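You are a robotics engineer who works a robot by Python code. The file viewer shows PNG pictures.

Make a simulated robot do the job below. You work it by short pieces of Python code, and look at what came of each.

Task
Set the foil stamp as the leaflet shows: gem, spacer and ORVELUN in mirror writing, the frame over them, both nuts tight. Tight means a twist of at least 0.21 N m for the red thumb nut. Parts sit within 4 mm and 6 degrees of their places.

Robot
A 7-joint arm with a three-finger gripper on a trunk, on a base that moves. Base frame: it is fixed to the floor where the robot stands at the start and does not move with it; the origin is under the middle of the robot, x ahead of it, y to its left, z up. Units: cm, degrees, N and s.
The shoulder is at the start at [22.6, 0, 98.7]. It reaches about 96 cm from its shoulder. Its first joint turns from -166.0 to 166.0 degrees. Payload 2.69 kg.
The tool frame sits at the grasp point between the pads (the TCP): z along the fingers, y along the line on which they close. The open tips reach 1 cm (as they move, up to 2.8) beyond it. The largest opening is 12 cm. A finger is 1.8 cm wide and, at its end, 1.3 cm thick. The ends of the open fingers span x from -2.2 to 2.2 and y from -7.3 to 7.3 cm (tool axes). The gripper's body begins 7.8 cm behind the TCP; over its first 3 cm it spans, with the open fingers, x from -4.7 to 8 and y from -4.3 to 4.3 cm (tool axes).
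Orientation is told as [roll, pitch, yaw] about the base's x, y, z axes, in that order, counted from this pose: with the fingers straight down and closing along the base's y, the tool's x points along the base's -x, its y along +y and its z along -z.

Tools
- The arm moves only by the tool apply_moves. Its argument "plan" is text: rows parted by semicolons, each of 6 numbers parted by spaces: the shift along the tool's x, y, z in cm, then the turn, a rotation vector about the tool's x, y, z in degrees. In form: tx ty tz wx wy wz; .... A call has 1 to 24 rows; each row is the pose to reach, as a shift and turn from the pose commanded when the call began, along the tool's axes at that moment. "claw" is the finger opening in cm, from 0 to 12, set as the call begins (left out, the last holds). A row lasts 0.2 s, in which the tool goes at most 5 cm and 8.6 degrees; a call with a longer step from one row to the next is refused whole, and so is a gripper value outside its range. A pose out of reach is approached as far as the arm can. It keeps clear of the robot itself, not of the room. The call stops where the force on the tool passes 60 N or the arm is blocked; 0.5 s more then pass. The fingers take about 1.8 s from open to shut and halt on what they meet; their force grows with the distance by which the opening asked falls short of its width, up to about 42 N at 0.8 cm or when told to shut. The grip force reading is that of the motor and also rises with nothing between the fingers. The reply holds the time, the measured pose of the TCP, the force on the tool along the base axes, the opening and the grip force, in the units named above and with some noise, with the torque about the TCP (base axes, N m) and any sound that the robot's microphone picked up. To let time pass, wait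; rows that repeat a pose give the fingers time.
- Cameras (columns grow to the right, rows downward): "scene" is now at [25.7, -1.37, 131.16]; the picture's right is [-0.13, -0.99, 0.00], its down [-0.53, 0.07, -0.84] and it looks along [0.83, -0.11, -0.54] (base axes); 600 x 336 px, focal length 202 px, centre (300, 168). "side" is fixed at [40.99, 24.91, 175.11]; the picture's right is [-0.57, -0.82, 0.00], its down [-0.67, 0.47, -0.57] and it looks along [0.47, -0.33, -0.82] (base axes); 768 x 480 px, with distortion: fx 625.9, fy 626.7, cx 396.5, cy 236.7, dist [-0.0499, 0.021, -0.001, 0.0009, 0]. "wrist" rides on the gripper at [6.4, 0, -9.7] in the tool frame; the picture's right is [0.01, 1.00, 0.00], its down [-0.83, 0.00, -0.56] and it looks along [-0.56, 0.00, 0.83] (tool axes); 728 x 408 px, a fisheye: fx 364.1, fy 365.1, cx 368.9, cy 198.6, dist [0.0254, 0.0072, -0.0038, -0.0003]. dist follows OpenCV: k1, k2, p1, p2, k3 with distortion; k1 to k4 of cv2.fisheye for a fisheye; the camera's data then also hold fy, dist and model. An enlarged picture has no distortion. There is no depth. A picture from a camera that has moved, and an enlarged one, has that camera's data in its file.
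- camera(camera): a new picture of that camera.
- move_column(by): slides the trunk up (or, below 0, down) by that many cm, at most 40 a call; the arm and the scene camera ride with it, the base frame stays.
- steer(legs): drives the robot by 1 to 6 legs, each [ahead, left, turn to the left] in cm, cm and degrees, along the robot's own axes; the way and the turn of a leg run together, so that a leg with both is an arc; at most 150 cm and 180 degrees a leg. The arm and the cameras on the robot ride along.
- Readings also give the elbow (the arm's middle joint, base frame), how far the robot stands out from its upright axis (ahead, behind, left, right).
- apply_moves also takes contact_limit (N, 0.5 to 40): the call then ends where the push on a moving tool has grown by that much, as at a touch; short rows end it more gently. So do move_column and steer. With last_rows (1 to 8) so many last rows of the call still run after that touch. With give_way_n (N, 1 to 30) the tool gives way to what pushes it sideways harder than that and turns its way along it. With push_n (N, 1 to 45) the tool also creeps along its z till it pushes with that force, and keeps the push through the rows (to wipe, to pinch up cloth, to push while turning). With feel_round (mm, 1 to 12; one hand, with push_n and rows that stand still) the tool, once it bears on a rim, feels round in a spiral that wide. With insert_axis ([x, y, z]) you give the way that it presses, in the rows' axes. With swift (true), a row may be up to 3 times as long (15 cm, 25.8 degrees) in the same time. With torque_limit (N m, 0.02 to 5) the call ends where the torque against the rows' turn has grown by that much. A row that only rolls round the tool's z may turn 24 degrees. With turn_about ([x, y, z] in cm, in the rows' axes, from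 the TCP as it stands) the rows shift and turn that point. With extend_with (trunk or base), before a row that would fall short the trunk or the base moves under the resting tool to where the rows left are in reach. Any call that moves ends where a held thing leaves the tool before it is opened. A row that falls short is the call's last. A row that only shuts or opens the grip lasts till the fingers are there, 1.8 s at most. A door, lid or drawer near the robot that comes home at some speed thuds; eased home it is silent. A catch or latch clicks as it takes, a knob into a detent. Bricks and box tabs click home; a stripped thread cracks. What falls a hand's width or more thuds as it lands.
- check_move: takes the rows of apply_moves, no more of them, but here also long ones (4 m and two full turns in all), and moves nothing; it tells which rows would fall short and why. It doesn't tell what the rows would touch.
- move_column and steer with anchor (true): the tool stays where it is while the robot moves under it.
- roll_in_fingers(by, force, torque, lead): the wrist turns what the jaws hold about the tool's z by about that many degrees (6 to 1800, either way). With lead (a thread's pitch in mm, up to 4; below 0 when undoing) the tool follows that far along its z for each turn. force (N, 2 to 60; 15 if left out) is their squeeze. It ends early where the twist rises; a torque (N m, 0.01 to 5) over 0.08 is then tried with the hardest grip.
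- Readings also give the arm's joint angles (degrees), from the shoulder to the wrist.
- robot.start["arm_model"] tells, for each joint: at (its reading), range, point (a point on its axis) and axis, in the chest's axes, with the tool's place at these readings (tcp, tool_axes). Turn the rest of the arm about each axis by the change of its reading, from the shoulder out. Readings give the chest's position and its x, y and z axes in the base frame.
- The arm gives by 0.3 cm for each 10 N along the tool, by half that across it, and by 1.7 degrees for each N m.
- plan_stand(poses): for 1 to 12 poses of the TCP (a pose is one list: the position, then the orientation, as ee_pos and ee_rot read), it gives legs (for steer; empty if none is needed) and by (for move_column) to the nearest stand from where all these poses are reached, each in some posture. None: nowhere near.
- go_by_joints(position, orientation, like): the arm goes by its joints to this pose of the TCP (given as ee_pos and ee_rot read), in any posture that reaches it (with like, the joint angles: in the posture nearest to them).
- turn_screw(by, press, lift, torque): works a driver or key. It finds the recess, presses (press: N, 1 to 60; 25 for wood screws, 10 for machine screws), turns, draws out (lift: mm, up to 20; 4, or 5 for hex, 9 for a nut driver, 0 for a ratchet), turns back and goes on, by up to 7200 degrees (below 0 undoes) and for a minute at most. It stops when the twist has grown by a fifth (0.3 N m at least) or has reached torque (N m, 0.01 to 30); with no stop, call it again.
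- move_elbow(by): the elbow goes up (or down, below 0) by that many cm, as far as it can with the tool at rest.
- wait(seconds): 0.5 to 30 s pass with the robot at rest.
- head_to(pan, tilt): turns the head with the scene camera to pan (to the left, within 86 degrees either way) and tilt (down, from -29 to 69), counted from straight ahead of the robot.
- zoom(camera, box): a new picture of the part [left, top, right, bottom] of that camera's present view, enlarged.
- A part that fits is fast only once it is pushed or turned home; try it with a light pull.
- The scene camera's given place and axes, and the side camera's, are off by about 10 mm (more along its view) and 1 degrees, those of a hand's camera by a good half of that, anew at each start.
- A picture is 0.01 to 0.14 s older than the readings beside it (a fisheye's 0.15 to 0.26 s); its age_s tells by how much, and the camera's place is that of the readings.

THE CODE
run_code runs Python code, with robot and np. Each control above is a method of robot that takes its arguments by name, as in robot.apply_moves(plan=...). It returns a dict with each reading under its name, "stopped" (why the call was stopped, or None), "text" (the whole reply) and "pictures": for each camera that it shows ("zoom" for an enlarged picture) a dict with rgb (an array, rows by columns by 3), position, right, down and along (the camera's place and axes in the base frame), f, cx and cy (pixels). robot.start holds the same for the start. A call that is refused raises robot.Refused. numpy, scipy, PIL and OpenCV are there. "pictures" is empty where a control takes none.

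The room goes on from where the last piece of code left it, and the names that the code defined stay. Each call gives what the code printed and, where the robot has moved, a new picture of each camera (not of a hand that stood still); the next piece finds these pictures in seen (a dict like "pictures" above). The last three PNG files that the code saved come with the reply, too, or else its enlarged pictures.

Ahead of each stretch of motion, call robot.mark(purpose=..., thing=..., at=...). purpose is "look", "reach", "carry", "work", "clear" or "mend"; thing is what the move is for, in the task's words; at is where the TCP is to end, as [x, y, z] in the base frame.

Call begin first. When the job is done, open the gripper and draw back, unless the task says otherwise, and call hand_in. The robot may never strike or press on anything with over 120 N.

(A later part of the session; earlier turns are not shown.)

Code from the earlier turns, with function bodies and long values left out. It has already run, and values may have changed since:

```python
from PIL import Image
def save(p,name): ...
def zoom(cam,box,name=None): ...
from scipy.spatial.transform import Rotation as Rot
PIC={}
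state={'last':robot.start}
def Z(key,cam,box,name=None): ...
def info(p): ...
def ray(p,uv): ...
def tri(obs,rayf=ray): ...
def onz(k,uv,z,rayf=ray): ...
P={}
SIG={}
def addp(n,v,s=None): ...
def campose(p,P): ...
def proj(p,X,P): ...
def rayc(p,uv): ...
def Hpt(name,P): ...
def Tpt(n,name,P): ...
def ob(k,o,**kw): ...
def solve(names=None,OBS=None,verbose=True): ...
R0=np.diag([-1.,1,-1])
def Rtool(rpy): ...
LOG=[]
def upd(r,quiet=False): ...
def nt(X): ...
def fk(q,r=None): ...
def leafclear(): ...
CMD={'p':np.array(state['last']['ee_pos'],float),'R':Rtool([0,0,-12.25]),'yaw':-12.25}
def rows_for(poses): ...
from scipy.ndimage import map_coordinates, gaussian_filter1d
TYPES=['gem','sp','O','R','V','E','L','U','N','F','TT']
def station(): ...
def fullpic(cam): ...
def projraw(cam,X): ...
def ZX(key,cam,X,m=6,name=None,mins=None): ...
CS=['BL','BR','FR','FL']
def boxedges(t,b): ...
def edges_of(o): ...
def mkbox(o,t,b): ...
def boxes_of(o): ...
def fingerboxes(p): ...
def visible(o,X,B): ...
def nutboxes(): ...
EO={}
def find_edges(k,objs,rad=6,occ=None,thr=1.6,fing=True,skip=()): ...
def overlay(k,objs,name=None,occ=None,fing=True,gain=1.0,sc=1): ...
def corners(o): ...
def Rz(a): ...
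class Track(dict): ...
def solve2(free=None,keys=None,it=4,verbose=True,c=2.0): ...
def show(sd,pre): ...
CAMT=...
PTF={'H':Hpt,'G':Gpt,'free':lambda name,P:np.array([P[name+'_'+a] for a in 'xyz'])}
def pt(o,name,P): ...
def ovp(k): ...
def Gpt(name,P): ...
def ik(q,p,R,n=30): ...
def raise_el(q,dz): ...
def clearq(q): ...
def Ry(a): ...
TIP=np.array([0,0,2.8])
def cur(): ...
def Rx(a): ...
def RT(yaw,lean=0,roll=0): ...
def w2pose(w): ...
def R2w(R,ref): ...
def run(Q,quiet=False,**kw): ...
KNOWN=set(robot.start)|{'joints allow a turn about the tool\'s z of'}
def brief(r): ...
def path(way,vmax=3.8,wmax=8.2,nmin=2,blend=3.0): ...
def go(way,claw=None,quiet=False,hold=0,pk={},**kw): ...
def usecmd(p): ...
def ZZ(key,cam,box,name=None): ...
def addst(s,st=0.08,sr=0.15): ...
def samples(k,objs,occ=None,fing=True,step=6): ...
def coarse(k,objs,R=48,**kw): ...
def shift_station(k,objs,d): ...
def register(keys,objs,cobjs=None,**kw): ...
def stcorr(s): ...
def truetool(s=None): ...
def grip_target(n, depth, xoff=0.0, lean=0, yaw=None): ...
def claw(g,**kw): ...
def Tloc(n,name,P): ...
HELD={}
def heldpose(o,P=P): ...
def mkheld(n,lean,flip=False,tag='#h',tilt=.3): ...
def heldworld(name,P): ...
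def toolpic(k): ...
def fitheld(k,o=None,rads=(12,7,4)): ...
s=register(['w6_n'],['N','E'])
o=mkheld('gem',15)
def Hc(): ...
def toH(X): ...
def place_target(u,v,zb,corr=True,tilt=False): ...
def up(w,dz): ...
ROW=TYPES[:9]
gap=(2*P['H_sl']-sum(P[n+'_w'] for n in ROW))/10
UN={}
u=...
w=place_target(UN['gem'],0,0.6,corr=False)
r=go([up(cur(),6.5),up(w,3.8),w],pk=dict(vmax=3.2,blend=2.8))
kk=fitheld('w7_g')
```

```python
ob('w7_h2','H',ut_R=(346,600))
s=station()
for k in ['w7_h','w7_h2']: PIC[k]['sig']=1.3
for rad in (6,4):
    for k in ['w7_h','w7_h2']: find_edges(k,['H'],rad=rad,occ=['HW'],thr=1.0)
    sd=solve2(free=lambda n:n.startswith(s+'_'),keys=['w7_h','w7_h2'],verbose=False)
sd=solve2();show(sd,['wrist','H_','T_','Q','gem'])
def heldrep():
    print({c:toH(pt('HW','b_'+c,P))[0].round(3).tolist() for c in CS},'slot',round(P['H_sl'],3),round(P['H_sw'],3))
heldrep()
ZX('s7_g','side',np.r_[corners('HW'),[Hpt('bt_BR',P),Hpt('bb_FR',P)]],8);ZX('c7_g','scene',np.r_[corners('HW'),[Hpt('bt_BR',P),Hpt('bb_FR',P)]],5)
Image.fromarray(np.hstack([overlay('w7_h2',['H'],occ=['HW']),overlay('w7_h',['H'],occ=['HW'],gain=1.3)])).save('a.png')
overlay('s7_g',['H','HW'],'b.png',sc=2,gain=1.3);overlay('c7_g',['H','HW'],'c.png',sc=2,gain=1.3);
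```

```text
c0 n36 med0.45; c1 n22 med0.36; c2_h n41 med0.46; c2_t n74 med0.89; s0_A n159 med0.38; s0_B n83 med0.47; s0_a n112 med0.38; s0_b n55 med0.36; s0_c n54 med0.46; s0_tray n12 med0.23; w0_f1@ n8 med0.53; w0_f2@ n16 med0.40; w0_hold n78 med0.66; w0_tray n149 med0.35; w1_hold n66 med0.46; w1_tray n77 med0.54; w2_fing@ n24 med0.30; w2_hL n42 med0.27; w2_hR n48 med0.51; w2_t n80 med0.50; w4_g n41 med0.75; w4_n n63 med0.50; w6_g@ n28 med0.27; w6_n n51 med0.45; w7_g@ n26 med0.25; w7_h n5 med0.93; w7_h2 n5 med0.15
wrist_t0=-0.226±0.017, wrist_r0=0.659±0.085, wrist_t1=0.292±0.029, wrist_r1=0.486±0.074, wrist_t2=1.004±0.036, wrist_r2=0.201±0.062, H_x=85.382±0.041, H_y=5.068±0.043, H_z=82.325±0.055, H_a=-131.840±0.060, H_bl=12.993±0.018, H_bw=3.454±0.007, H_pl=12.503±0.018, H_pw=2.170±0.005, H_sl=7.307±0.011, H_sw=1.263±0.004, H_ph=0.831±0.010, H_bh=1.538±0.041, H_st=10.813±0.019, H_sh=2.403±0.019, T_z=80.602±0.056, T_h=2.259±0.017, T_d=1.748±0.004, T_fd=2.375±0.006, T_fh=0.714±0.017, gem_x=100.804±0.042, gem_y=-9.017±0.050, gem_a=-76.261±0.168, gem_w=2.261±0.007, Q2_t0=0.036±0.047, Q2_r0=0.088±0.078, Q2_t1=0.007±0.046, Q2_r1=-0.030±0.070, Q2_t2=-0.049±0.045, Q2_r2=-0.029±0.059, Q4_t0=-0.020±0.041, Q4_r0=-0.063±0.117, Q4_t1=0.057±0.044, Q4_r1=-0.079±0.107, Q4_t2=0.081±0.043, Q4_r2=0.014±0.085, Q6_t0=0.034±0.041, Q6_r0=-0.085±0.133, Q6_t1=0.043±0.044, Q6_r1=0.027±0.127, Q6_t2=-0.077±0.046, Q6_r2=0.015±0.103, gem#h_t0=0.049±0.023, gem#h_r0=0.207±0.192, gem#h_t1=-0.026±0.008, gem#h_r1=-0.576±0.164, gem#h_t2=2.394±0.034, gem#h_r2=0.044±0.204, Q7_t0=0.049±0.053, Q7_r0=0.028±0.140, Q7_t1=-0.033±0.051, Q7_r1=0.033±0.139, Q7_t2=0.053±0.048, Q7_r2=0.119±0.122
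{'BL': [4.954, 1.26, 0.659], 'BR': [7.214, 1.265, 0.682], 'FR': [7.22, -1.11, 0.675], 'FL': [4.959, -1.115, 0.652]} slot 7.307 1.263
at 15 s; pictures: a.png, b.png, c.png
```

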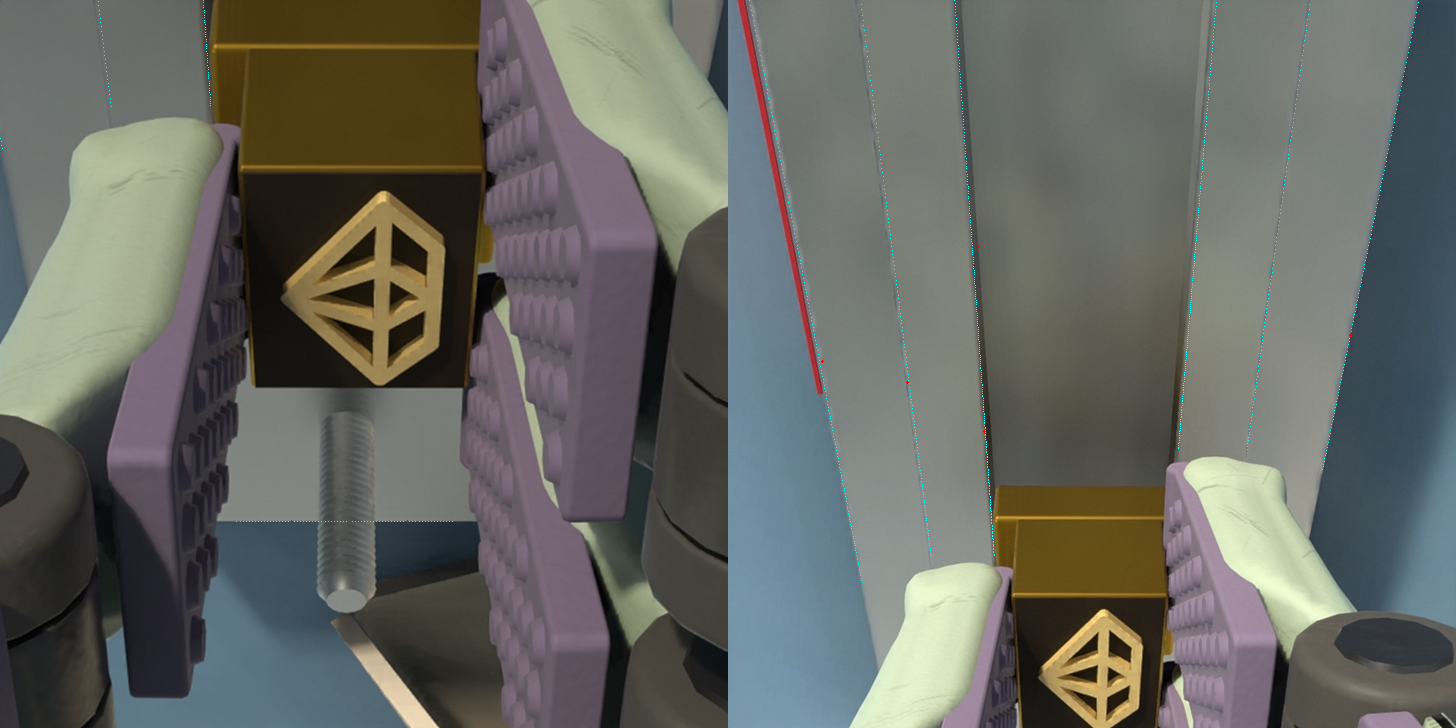

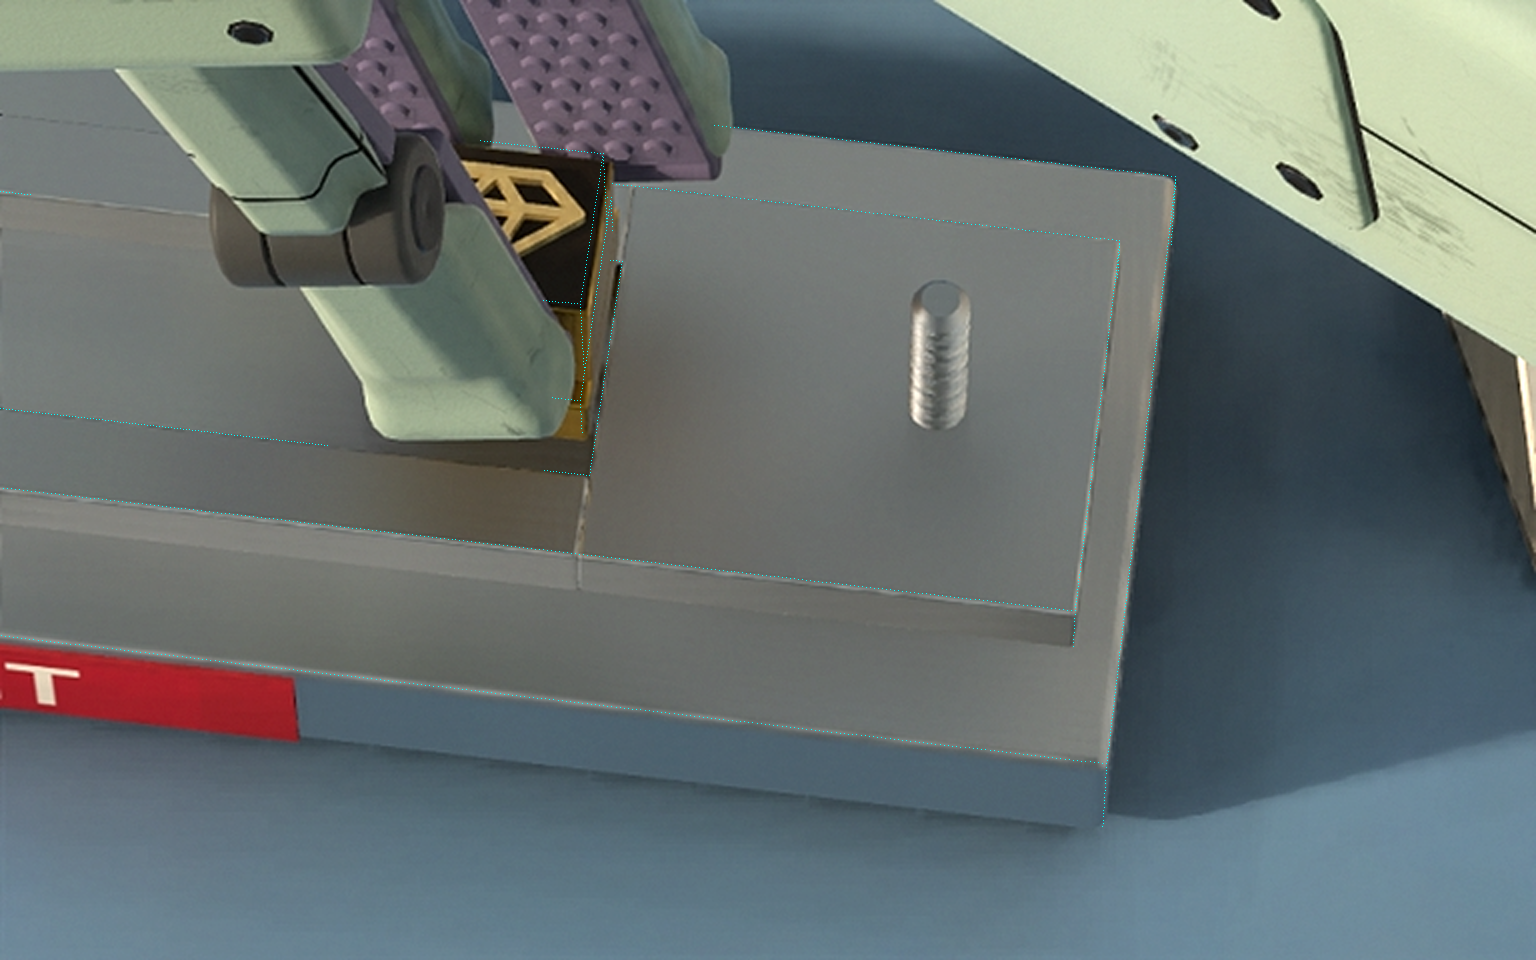

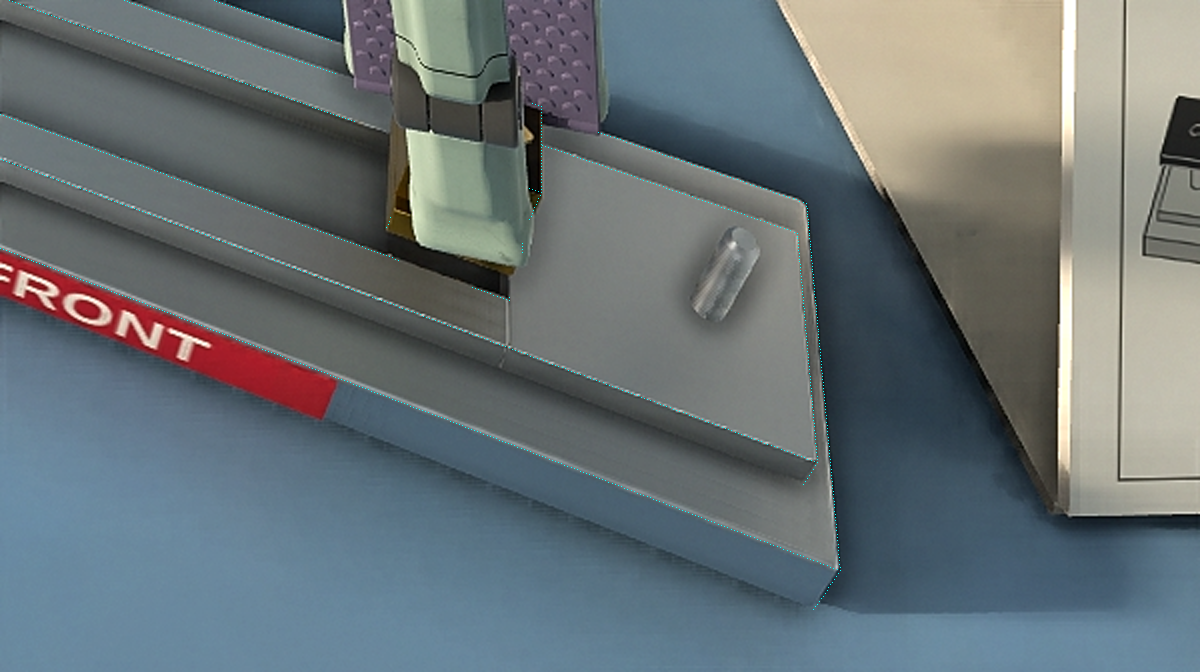

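```python
def find_edges(k,objs,rad=6,occ=None,thr=1.4,fing=True,skip=(),mask=None):
    p=PIC[k];img=np.asarray(p['rgb'],float);h,w=img.shape[:2];o,Rc=campose(p,P)
    B=sum([boxes_of(x) for x in set(list(objs)+list(occ or []))],[])+(fingerboxes(p) if fing else [])+nutboxes()+p.get('occb',[])
    out=[];mg=rad+3
    inside=lambda uv:(uv[:,0]>mg)&(uv[:,0]<w-mg)&(uv[:,1]>mg)&(uv[:,1]<h-mg)
    for ob_ in objs:
        for a,b in edges_of(ob_):
            if (ob_,a,b) in skip or (a,b) in skip: continue
            A,Bp=pt(ob_,a,P),pt(ob_,b,P);Lc=np.linalg.norm(Bp-A);e=min(.15,.12/Lc)
            X=A+np.outer(np.linspace(e,1-e,int(max(24,Lc*30))),Bp-A);uv=proj(p,X,P);ok=inside(uv)&((X-o)@Rc[:,2]>1)
            if ok.sum()<6: continue
            ok[ok]=visible(o,X[ok],B);idx=np.flatnonzero(ok)
            for rn in np.split(idx,np.flatnonzero(np.diff(idx)>1)+1):
                if len(rn)<6: continue
                d=uv[rn[-1]]-uv[rn[0]];L=np.linalg.norm(d)
                if L<10: continue
                nrm=np.array([-d[1],d[0]])/L;ns=int(np.clip(L/36,1,6))
                for j in range(ns):
                    u_=uv[rn[0]]+np.outer((j+np.linspace(0,1,24))/ns,d);s=np.arange(-rad-2,rad+2.01,.25);G=u_[:,None]+s[None,:,None]*nrm-0.5
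                    pr=np.stack([map_coordinates(img[...,c],[G[...,1],G[...,0]],order=1).mean(0) for c in range(3)],1)
                    g=np.linalg.norm(gaussian_filter1d(pr,4.5,axis=0,order=1,mode='nearest'),axis=1)*4
                    pk=[i for i in range(8,len(s)-8) if g[i]>=g[i-1] and g[i]>g[i+1] and g[i]>thr]
                    if not pk: continue
                    i=max(pk,key=lambda i:g[i]*np.exp(-.5*(s[i]/(rad*.7))**2))
                    m=(np.abs(s-s[i])<3.6);wg=np.maximum(g[m]-.4*g[i],0);sc=(s[m]*wg).sum()/wg.sum()
                    out.append((ob_,a,b,u_.mean(0)+sc*nrm))
    EO[k]=out;return out
def fingerboxes(p):
    pc,R=p['cmd'] if np.any(p['ee_pos']) else (np.zeros(3),np.eye(3));g=p.get('gap',12)/2;B=[]
    L=[]
    for xc,sg in((0,-1),(1.3,1),(-1.3,1)):
        for hw,y0,y1,z0,z1 in((.98,-.02,1.45,-2,2.88),(1.25,.1,2.4,-3.6,-1.2),(1.15,.3,3.2,-8,-3.6)):
            ys=sorted([sg*(g+y0),sg*(g+y1)]);L.append(((xc-hw,ys[0],z0),(xc+hw,ys[1],z1)))
    if p['cam']!='wrist': L+=[((-3.2,-4.5,-14),(3.2,4.5,-7.6)),((4.5,-1.8,-13.5),(8.8,1.8,-8.5)),((-4.8,-4.8,-28),(4.8,4.8,-14))]
    return [(pc+R@lo,R*(np.array(hi)-lo)) for lo,hi in L]
def armboxes():
    pts=fk(state['last']['joint angles'])[0];B=[]
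    for a,b,r in((pts[1],pts[3],5.5),(pts[3],pts[4],5.2),(pts[4],pts[5],3.6)):
        d=b-a;d/=np.linalg.norm(d);x=np.cross(d,[0,0,1]);x/=np.linalg.norm(x);y=np.cross(d,x)
        B.append((a-r*(x+y+d),np.array([2*r*x,2*r*y,b-a+2*r*d]).T))
    return B
def mkHW():
    s=station();o=state['held'];pc,Rc=CMD['p'].copy(),CMD['R'].copy();nm=('FRM#' if o.startswith('FRM') else 'HW#')+s
    def f(name,P): return pc+np.array([P[f'{s}_t{i}'] for i in range(3)])+Rot.from_rotvec([P[f'{s}_r{i}'] for i in range(3)],degrees=True).as_matrix()@Rc@pt(o,name,P)
    PTF[nm]=f;return nm
hw=mkHW();EO['w6_g@']=[]
for k in('s7_g','c7_g'): PIC[k]['occb']=armboxes()
for rad in(6,4):
    for k in ['w7_h','w7_h2','w7_g']: find_edges(k,['H'],rad=4,occ=[hw],thr=.8)
    find_edges('s7_g',['H',hw],rad=rad);find_edges('c7_g',['H',hw],rad=4);find_edges('w7_g@',[o],rad=4)
    sd=solve2(free=lambda n:n.startswith((s+'_',o+'_')),keys=['w7_h','w7_h2','w7_g','w7_g@','s7_g','c7_g'],verbose=False)
sd=solve2();show(sd,['wrist','H_','T_','Q','gem']);heldrep()
overlay('s7_g',['H',hw],'b.png',sc=2,gain=1.3);overlay('c7_g',['H',hw],'c.png',sc=2,gain=1.3)
Image.fromarray(np.hstack([overlay('w7_g',['H',hw]),overlay('w7_h',['H'],occ=['HW'],gain=1.3)])).save('a.png')
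```

```text
c0 n36 med0.43; c1 n22 med0.35; c2_h n41 med0.33; c2_t n74 med0.81; c7_g n40 med0.31; s0_A n159 med0.39; s0_B n83 med0.46; s0_a n112 med0.38; s0_b n55 med0.44; s0_c n54 med0.48; s0_tray n12 med0.22; s7_g n40 med0.70; w0_f1@ n8 med0.53; w0_f2@ n16 med0.40; w0_hold n78 med0.61; w0_tray n149 med0.36; w1_hold n66 med0.38; w1_tray n77 med0.54; w2_fing@ n24 med0.30; w2_hL n42 med0.37; w2_hR n48 med0.49; w2_t n80 med0.50; w4_g n41 med0.74; w4_n n63 med0.49; w6_n n51 med0.47; w7_g n14 med1.06; w7_g@ n31 med0.27; w7_h n36 med0.29; w7_h2 n13 med0.18
wrist_t0=-0.224±0.016, wrist_r0=0.673±0.077, wrist_t1=0.296±0.027, wrist_r1=0.476±0.071, wrist_t2=1.002±0.036, wrist_r2=0.216±0.061, H_x=85.387±0.040, H_y=5.082±0.042, H_z=82.349±0.053, H_a=-131.850±0.057, H_bl=12.990±0.018, H_bw=3.458±0.006, H_pl=12.496±0.017, H_pw=2.173±0.004, H_sl=7.303±0.011, H_sw=1.255±0.003, H_ph=0.838±0.008, H_bh=1.518±0.040, H_st=10.807±0.018, H_sh=2.400±0.018, T_z=80.618±0.056, T_h=2.260±0.017, T_d=1.746±0.004, T_fd=2.374±0.006, T_fh=0.714±0.017, gem_x=100.797±0.041, gem_y=-8.996±0.049, gem_a=-76.266±0.167, gem_w=2.260±0.007, Q2_t0=0.047±0.046, Q2_r0=0.097±0.077, Q2_t1=0.007±0.045, Q2_r1=-0.015±0.069, Q2_t2=-0.040±0.045, Q2_r2=-0.022±0.057, Q4_t0=-0.025±0.040, Q4_r0=-0.063±0.117, Q4_t1=0.072±0.043, Q4_r1=-0.070±0.107, Q4_t2=0.088±0.042, Q4_r2=0.022±0.085, Q6_t0=0.029±0.040, Q6_r0=-0.073±0.133, Q6_t1=0.058±0.043, Q6_r1=0.036±0.127, Q6_t2=-0.071±0.045, Q6_r2=0.028±0.103, gem#h_t0=0.050±0.023, gem#h_r0=0.113±0.214, gem#h_t1=-0.026±0.008, gem#h_r1=-0.514±0.175, gem#h_t2=2.397±0.034, gem#h_r2=0.009±0.223, Q7_t0=0.033±0.045, Q7_r0=-0.023±0.110, Q7_t1=-0.064±0.042, Q7_r1=0.046±0.111, Q7_t2=0.025±0.041, Q7_r2=0.044±0.073
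{'BL': [5.004, 1.275, 0.604], 'BR': [7.264, 1.276, 0.626], 'FR': [7.265, -1.098, 0.622], 'FL': [5.005, -1.099, 0.6]} slot 7.303 1.255
at 15 s; pictures: b.png, c.png, a.png
```

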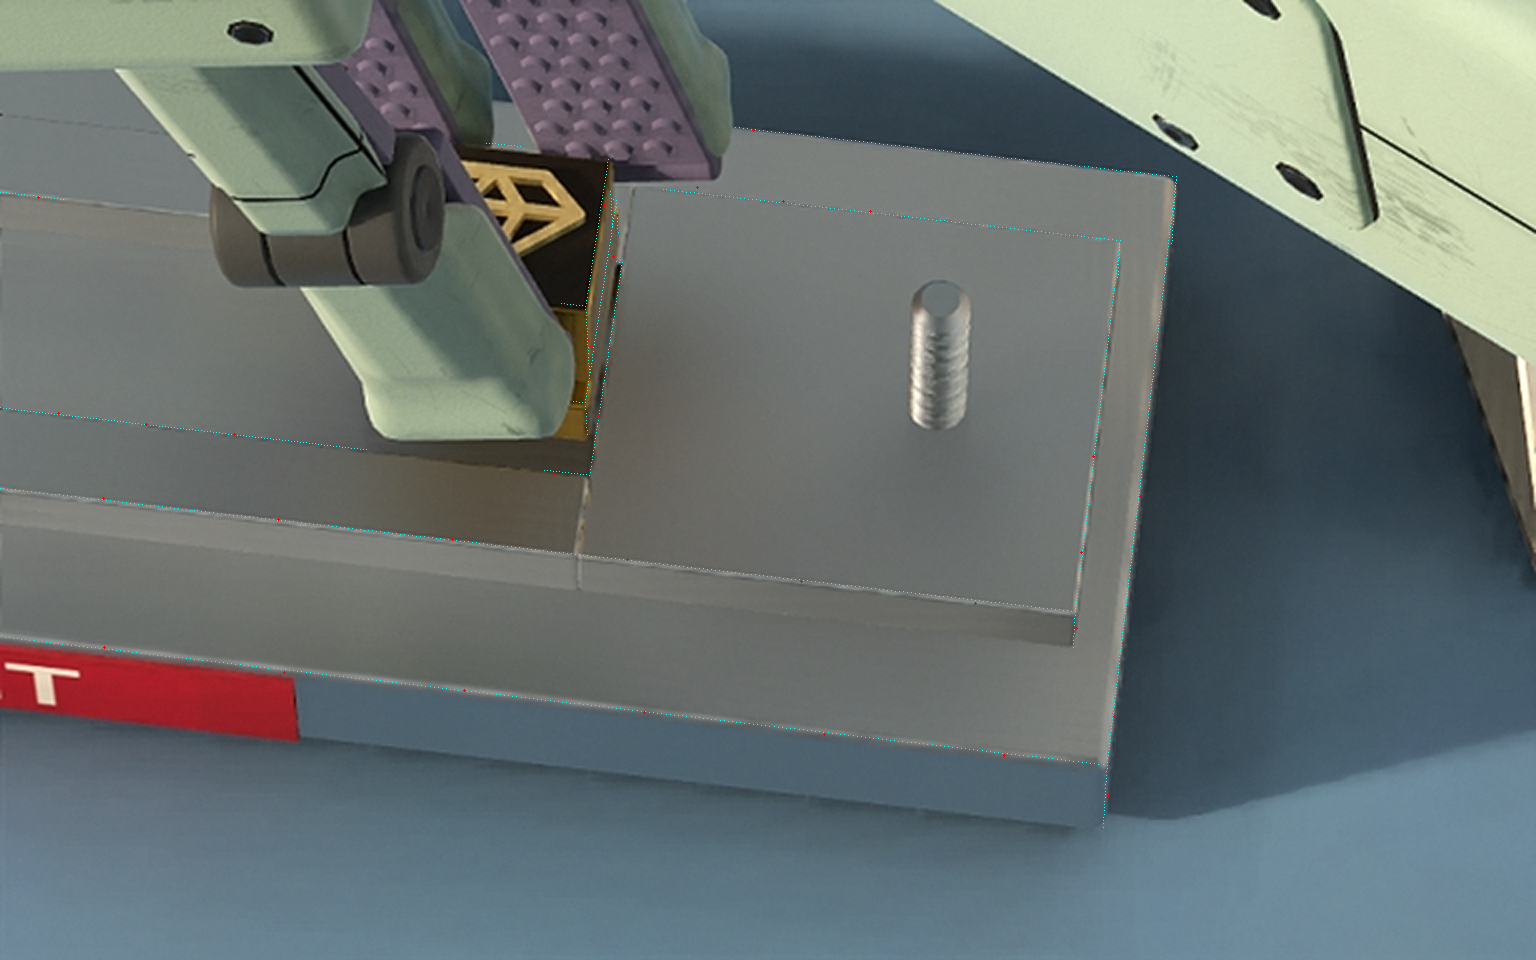

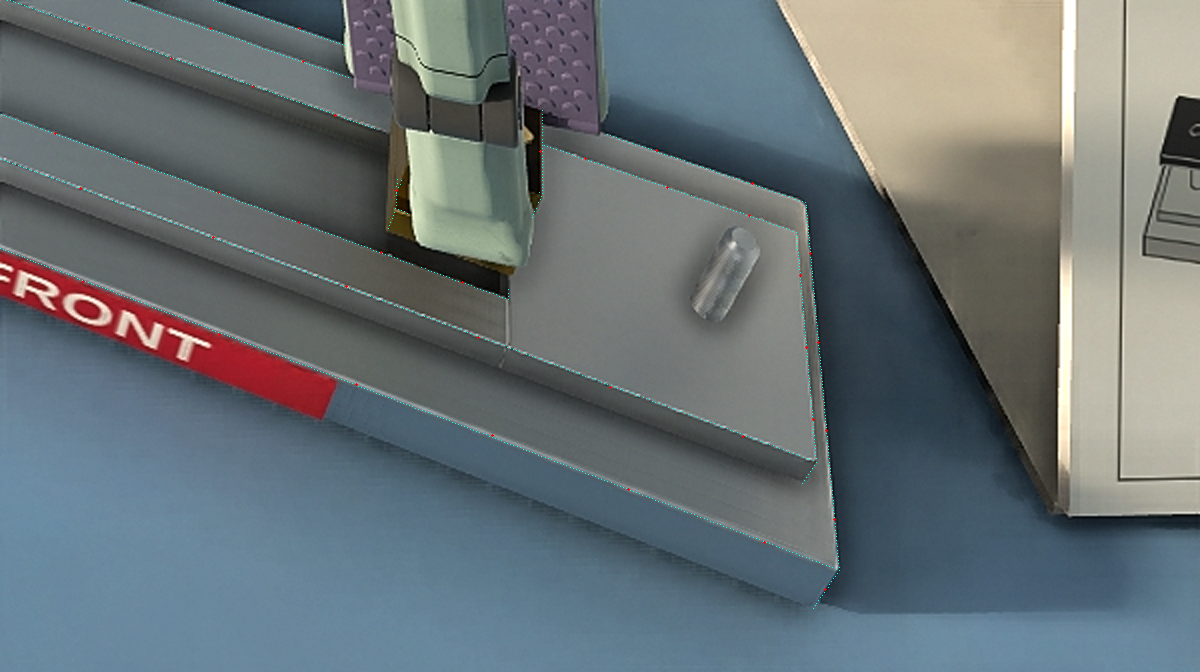

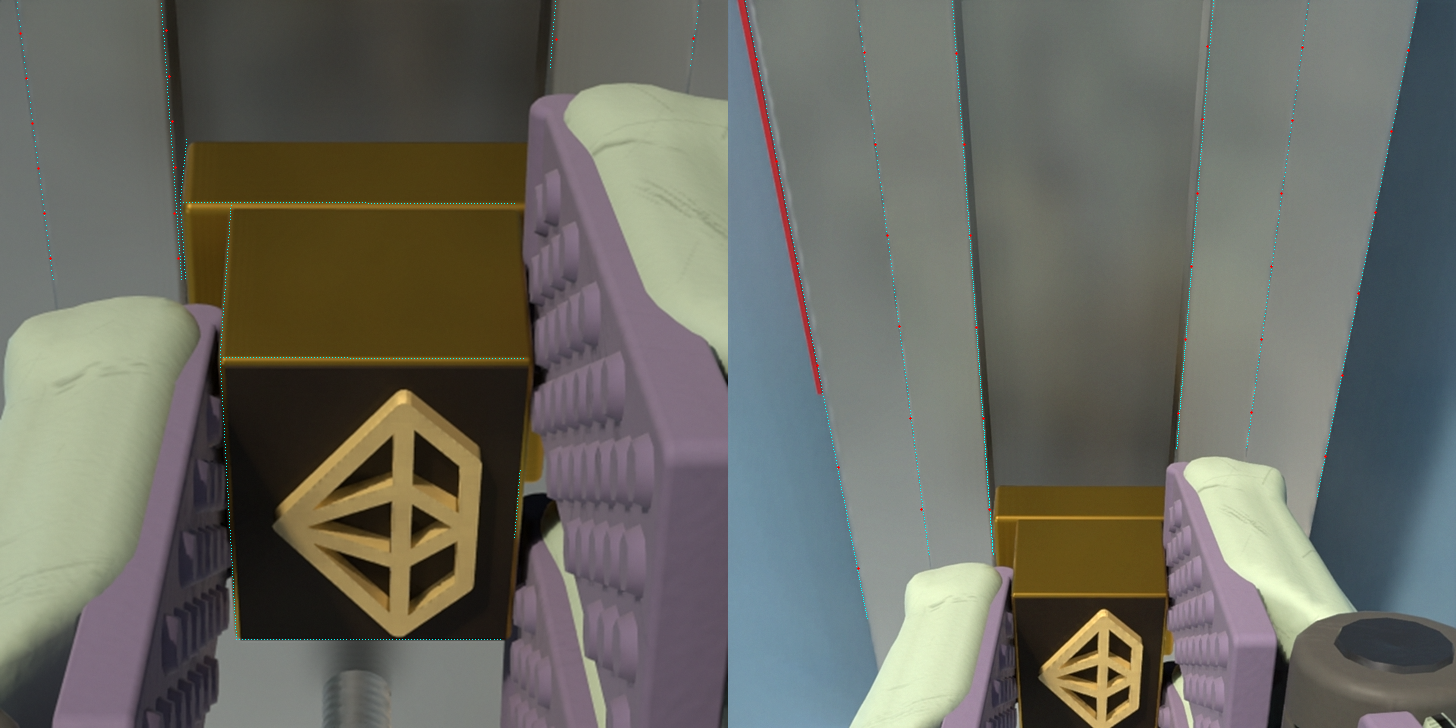

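```python
w1=place_target(6.10,0,0.25);w2=place_target(6.10,0,-0.2);w3=place_target(6.11,0,-0.87);print(cur(),w1,w3)
r=go([w1,w2,w3],pk=dict(vmax=.28,blend=.1),contact_limit=4,hold=0)
ZZ('w8_g','wrist',[305,75,430,200]);ZZ('w8_h','wrist',[255,0,485,130]);ZZ('w8_h2','wrist',[290,100,450,260])
ZX('s8_g','side',np.r_[corners('HW'),[Hpt('bt_BR',P),Hpt('bb_FR',P)]],8)
kk=fitheld('w8_g');hw=mkHW()
Image.fromarray(np.hstack([overlay('w8_g',['H',hw],gain=1.3),overlay('w8_h2',['H'],occ=[hw])])).save('a.png')
overlay('s8_g',['H',hw],'b.png',sc=2,gain=1.3);
```

```text
[  81.255    0.402   84.36  -131.883   15.       0.   ] [  81.203    0.472   83.997 -131.903   14.952   -0.018] [  81.196    0.465   82.877 -131.903   14.952   -0.018]
STOPPED: stopped in row 8: the force on the tool changed by as much as was asked; the commanded pose now lies on the row's line, as far along as the tool got
t 17.2 ee [81.8, 1.14, 85.88] [-0.1, -15.1, -131.7] err [0. 0. 0.] F [1.2, -0.1, 0.3] M [-0.01, 0.02, 0.0] gap 1.81 gf 12.5
  q [104.2, 109.0, -79.3, 134.5, -76.4, 97.2, -29.6] el [50.76, -2.7, 111.27] {'upper': 34.4, 'fore': 18.5, 'hand': 11.0} {'stopped in row 8': "the force on the tool changed by as much as was asked; the commanded pose now lies on the row's line, as far along as the tool got"}
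gem#h n 37 t [ 0.054 -0.006  2.387] r [ 0.103 -0.506  0.662] sd [0.01 0.   0.02 0.2  0.15 0.21]
at 17 s; pictures: scene, wrist, side, a.png, b.png
```

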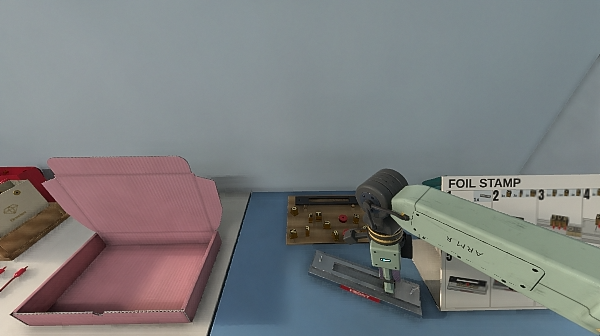

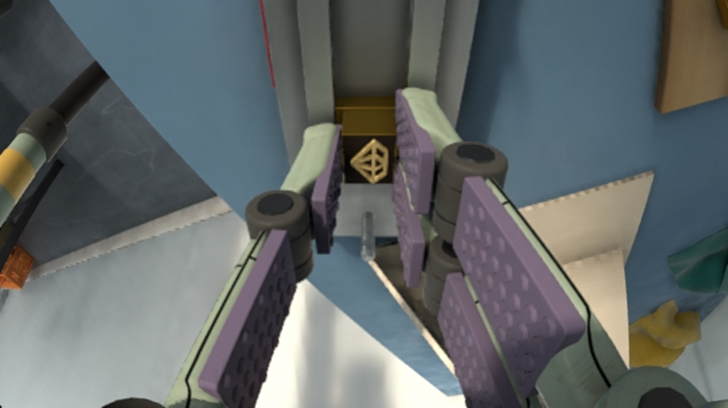

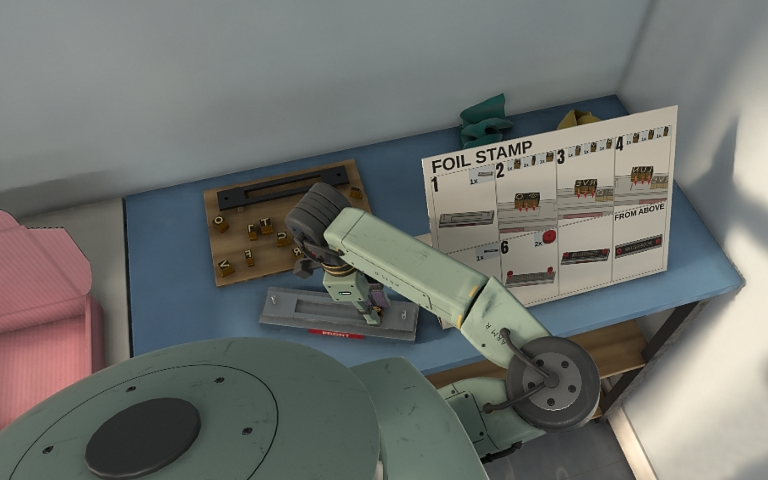

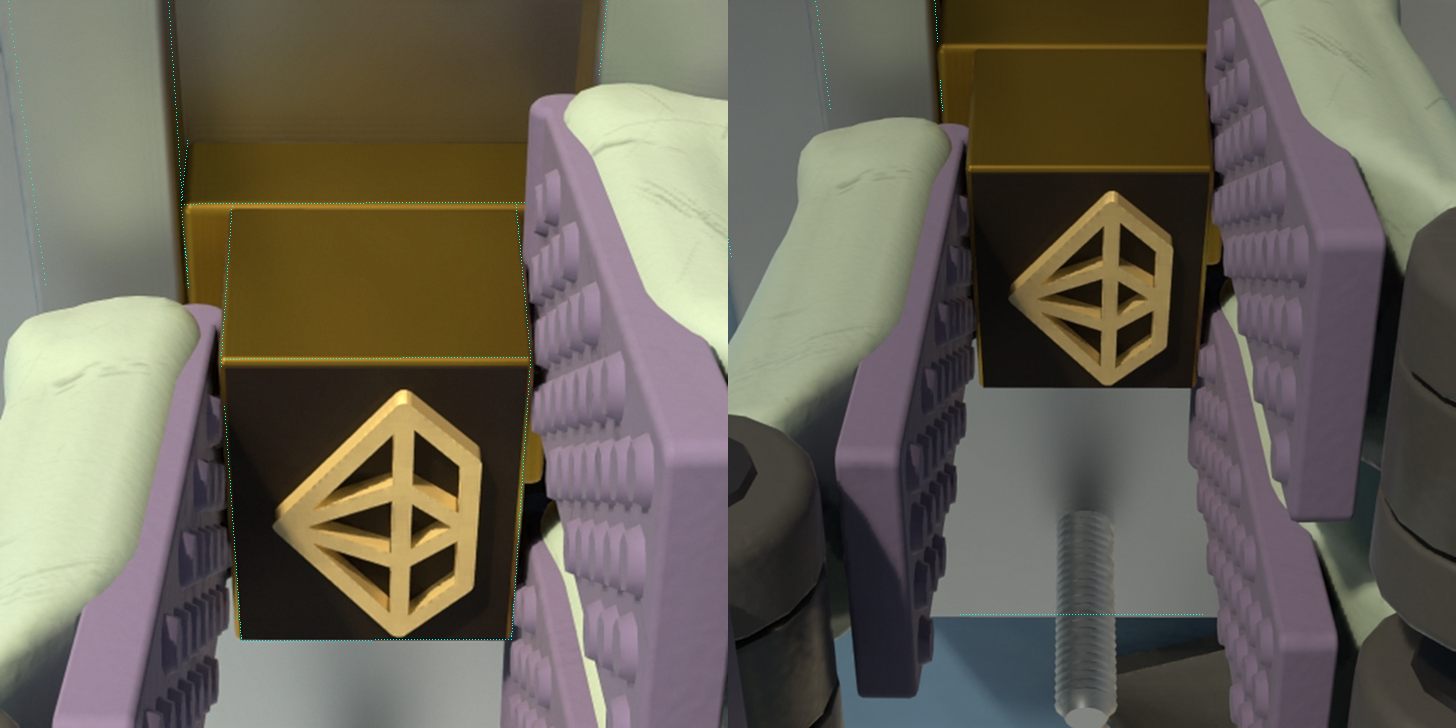

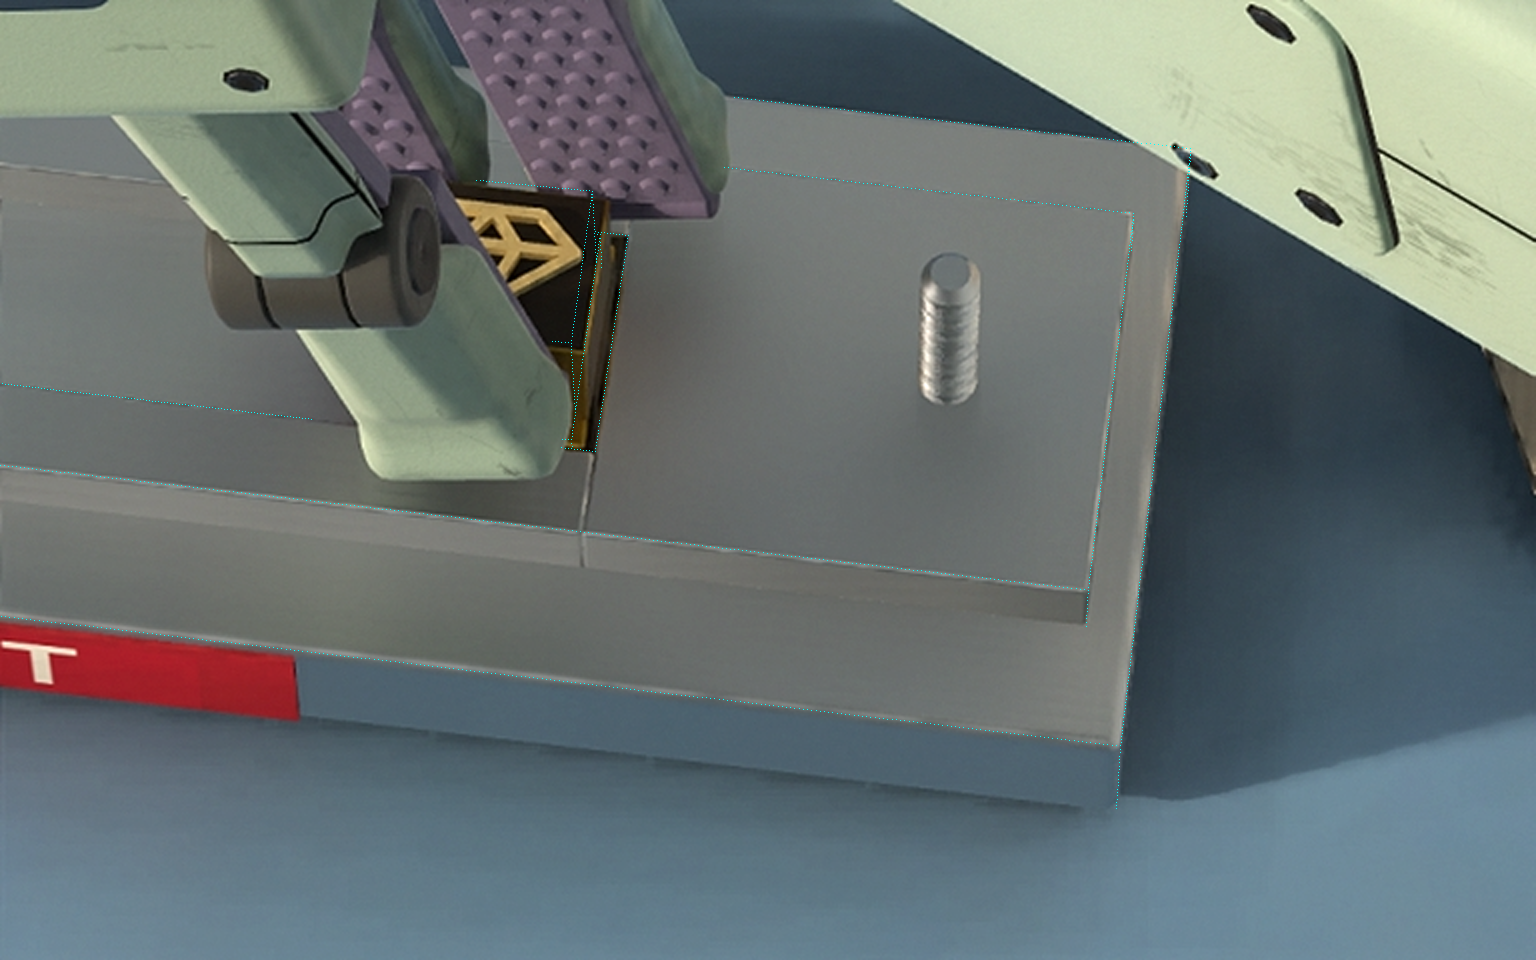

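```python
BIAS=np.array([.13,.08,-.03])
def run(Q,quiet=False,**kw):
    poses=[w2pose(w) for w in Q];w0=cur()
    r=robot.apply_moves(plan=rows_for(poses),**kw); upd(r,True);w=Q[-1]
    if r['stopped']:
        import re
        print('STOPPED:',r['stopped'],'of',len(Q));m=re.search(r'row (\d+)',r['stopped']);n=int(m.group(1)) if m else len(Q)
        W=np.r_[[w0],Q[:n]];D=np.concatenate([np.linspace(a,b,30) for a,b in zip(W[:-1],W[1:])])
        Rm=Rtool(r['ee_rot'])
        w=min(D,key=lambda d:np.linalg.norm(w2pose(d)[0]+BIAS-r['ee_pos'])**2+(20*Rot.from_matrix(w2pose(d)[1].T@Rm).magnitude())**2)
    setcmd(w);LOG[-1]['cmd']=(CMD['p'].copy(),CMD['R'].copy())
    if not quiet: brief(r)
    return r
def setcmd(w): CMD['p'],CMD['R']=w2pose(w);CMD['yaw'],CMD['lean'],CMD['roll']=w[3:6]
def brief(r):
    print('t',r['t'],'ee',r['ee_pos'],r['ee_rot'],'err',(np.array(r['ee_pos'])-CMD['p']-BIAS).round(2),'F',r['contact_force'],'M',r['moment'],'gap',r['finger_gap'],'gf',r['finger_force'])
    print('  q',r['joint angles'],'el',r['elbow'],leafclear(),{k:v for k,v in r.items() if k not in KNOWN and not k.startswith('stopped in')})
def recmd(keys):
    for k in keys:
        PIC[k]['cmd']=(CMD['p'].copy(),CMD['R'].copy())
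        if PIC[k]['cam']=='wrist': usecmd(PIC[k])
setcmd(up(w3,0.15));recmd(['w8_g','w8_h','w8_h2','s8_g']);s=station();hw=mkHW();SIG[s+'_t2']=(0,.5)
EO['w8_g@']=[];solve2(free=lambda n:n.startswith(o+'_'),keys=['w7_g@','s7_g','c7_g'],verbose=False)
PIC['s8_g']['occb']=armboxes();ob('w8_h2','H',ut_R=(358,718))
for rad in(7,4):
    for k in ['w8_h','w8_h2']: find_edges(k,['H'],rad=rad,occ=[hw],thr=.8)
    find_edges('s8_g',['H',hw],rad=rad)
    sd=solve2(free=lambda n:n.startswith(s+'_'),keys=['w8_h','w8_h2','s8_g'])
show(sd,[s]);heldrep();print(PIC['w8_g']['given']['position']-PIC['w7_g']['given']['position'])
overlay('s8_g',['H',hw],'b.png',sc=2,gain=1.3);
```

```text
w8_h n36 med0.44; w8_h2 n12 med0.39; s8_g n37 med0.77
w8_h n36 med0.57; w8_h2 n12 med0.32; s8_g n37 med0.77
Q8_t0=0.019±0.010, Q8_r0=0.058±0.080, Q8_t1=-0.028±0.011, Q8_r1=0.020±0.081, Q8_t2=-0.001±0.006, Q8_r2=0.143±0.047
{'BL': [4.971, 1.153, -0.753], 'BR': [7.231, 1.157, -0.736], 'FR': [7.235, -1.217, -0.739], 'FL': [4.975, -1.221, -0.756]} slot 7.303 1.255
[-0.02  0.25 -1.22]
at 17 s; pictures: b.png
```

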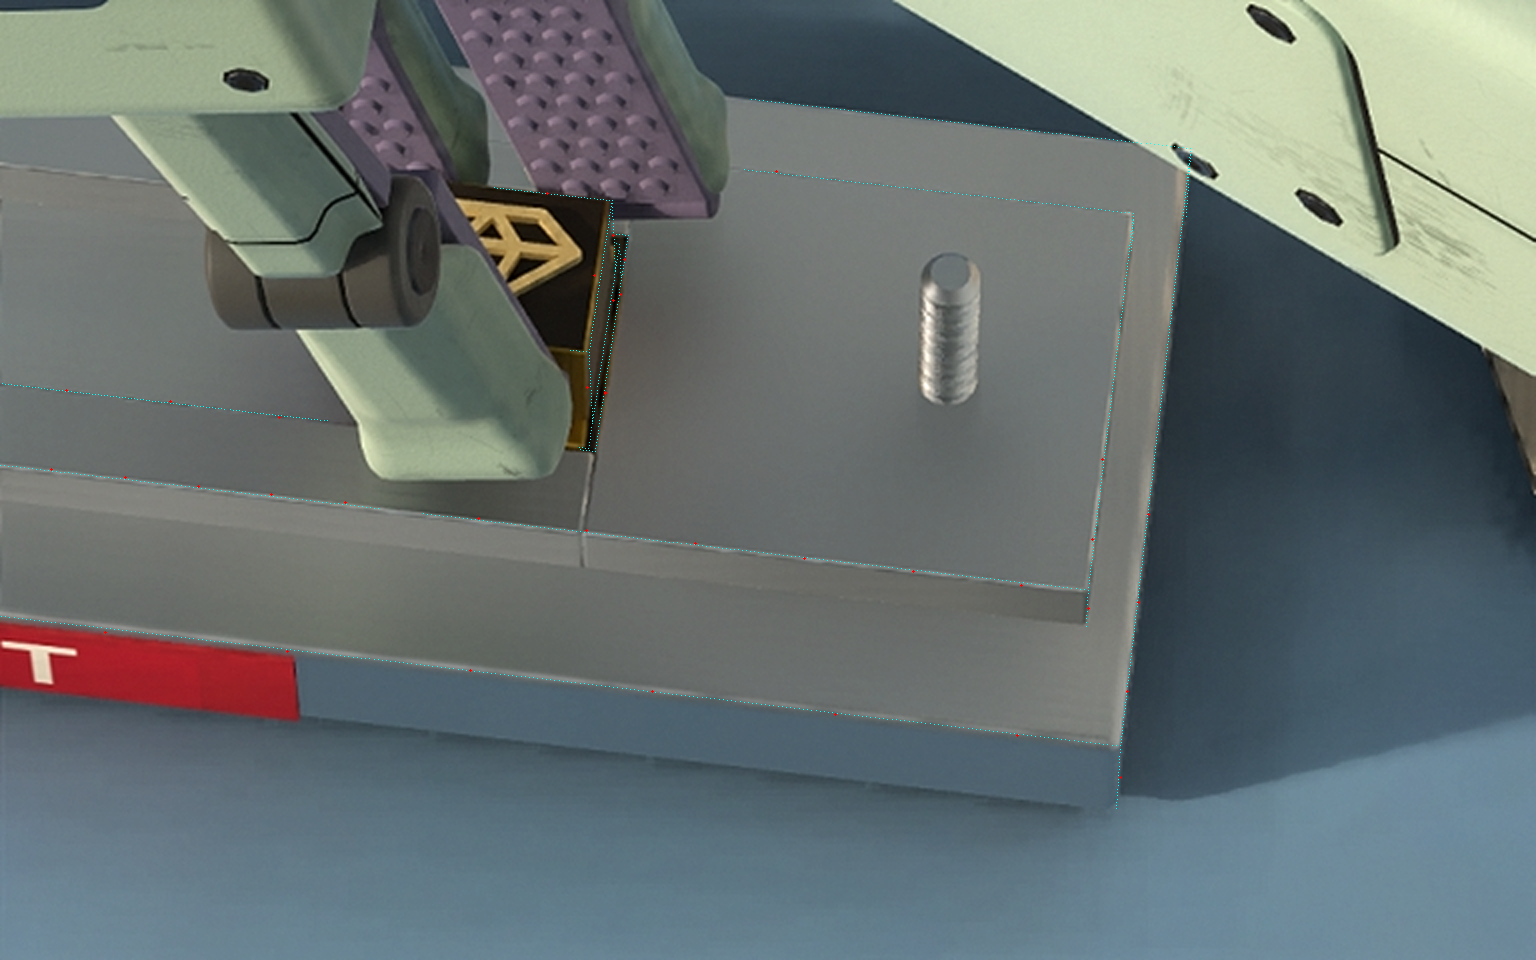

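```python
PLACED=[]
def mkplaced(n):
    o=n+'#p';c=toH(np.mean([pt('HW','b_'+c,P) for c in CS],0))[0]
    addp(o+'_u',c[0],.3);addp(o+'_v',c[1],.1);addp(o+'_a',0,2)
    if 'H_fl' not in P: addp('H_fl',-0.77,.05)
    def f(name,P): return np.array([P['H_x'],P['H_y'],P['H_z']])+Rz(P['H_a'])@(np.array([P[o+'_u'],P[o+'_v'],P['H_fl']])+Rz(P[o+'_a'])@Tloc(n,name,P))
    PTF[o]=f;PLACED.append(o);return o
def free_target(n,depth,xoff=0.0,lean=0,yaw=None):
    yaw=P[n+'_a'] if yaw is None else yaw
    return np.r_[np.array([P[n+'_x'],P[n+'_y'],P['T_z']+P['T_h']-depth])-Rtool([0,0,yaw])[:,0]*xoff,yaw,lean,0]
def tcp(w): return w2pose(np.r_[w,np.zeros(6-len(w))])[0].round(1).tolist()
mkplaced('gem')
robot.mark(purpose='clear',thing='gem',at=tcp(up(cur(),5)))
r=claw(2.7)
w=free_target('sp',0.72,-0.65,15)
robot.mark(purpose='reach',thing='spacer',at=tcp(w))
r=go([up(cur(),6),up(w,7),up(w,3.0)],pk=dict(blend=3))
ZX('w10_t','wrist',corners('sp'),25);ZZ('w10_fr','wrist',[400,0,728,230])
ZX('s10_h','side',np.r_[corners('gem#p'),[Hpt('bt_BR',P),Hpt('bb_FR',P)]],8)
s=register(['w10_t'],['sp']);print(stcorr(s))
Image.fromarray(np.hstack([overlay('w10_t',['sp'],gain=1.5),overlay('w10_fr',['N'],gain=1.5)])).save('a.png')
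overlay('s10_h',['H','gem#p'],'b.png',sc=2,gain=1.3);
```

```text
t 17.7 ee [81.82, 1.01, 85.8] [-0.1, -15.0, -131.7] err [ 0.01 -0.07  0.1 ] F [0.7, -0.1, 0.9] M [0.03, 0.0, -0.01] gap 2.69 gf 0.1
  q [104.3, 109.0, -79.3, 134.4, -76.4, 97.3, -29.8] el [50.61, -2.51, 110.89] {'upper': 34.4, 'fore': 18.4, 'hand': 10.9} {'mean force': [-0.3, 0.27, 0.55]}
t 21.0 ee [104.37, -9.53, 87.96] [-0.1, -14.9, -52.3] err [0.03 0.08 0.13] F [-0.3, -0.2, 0.0] M [-0.04, -0.01, 0.0] gap 2.69 gf 0.1
  q [80.0, 100.4, -81.2, 98.9, -91.3, 89.4, -120.4] el [64.83, -6.09, 105.82] {'upper': 20.7, 'fore': 8.1, 'hand': 14.8} {}
(array([0.093, 0.023, 0.086]), array([-0.029,  0.01 ,  0.076]))
at 21 s; pictures: scene, wrist, side, a.png, b.png
```

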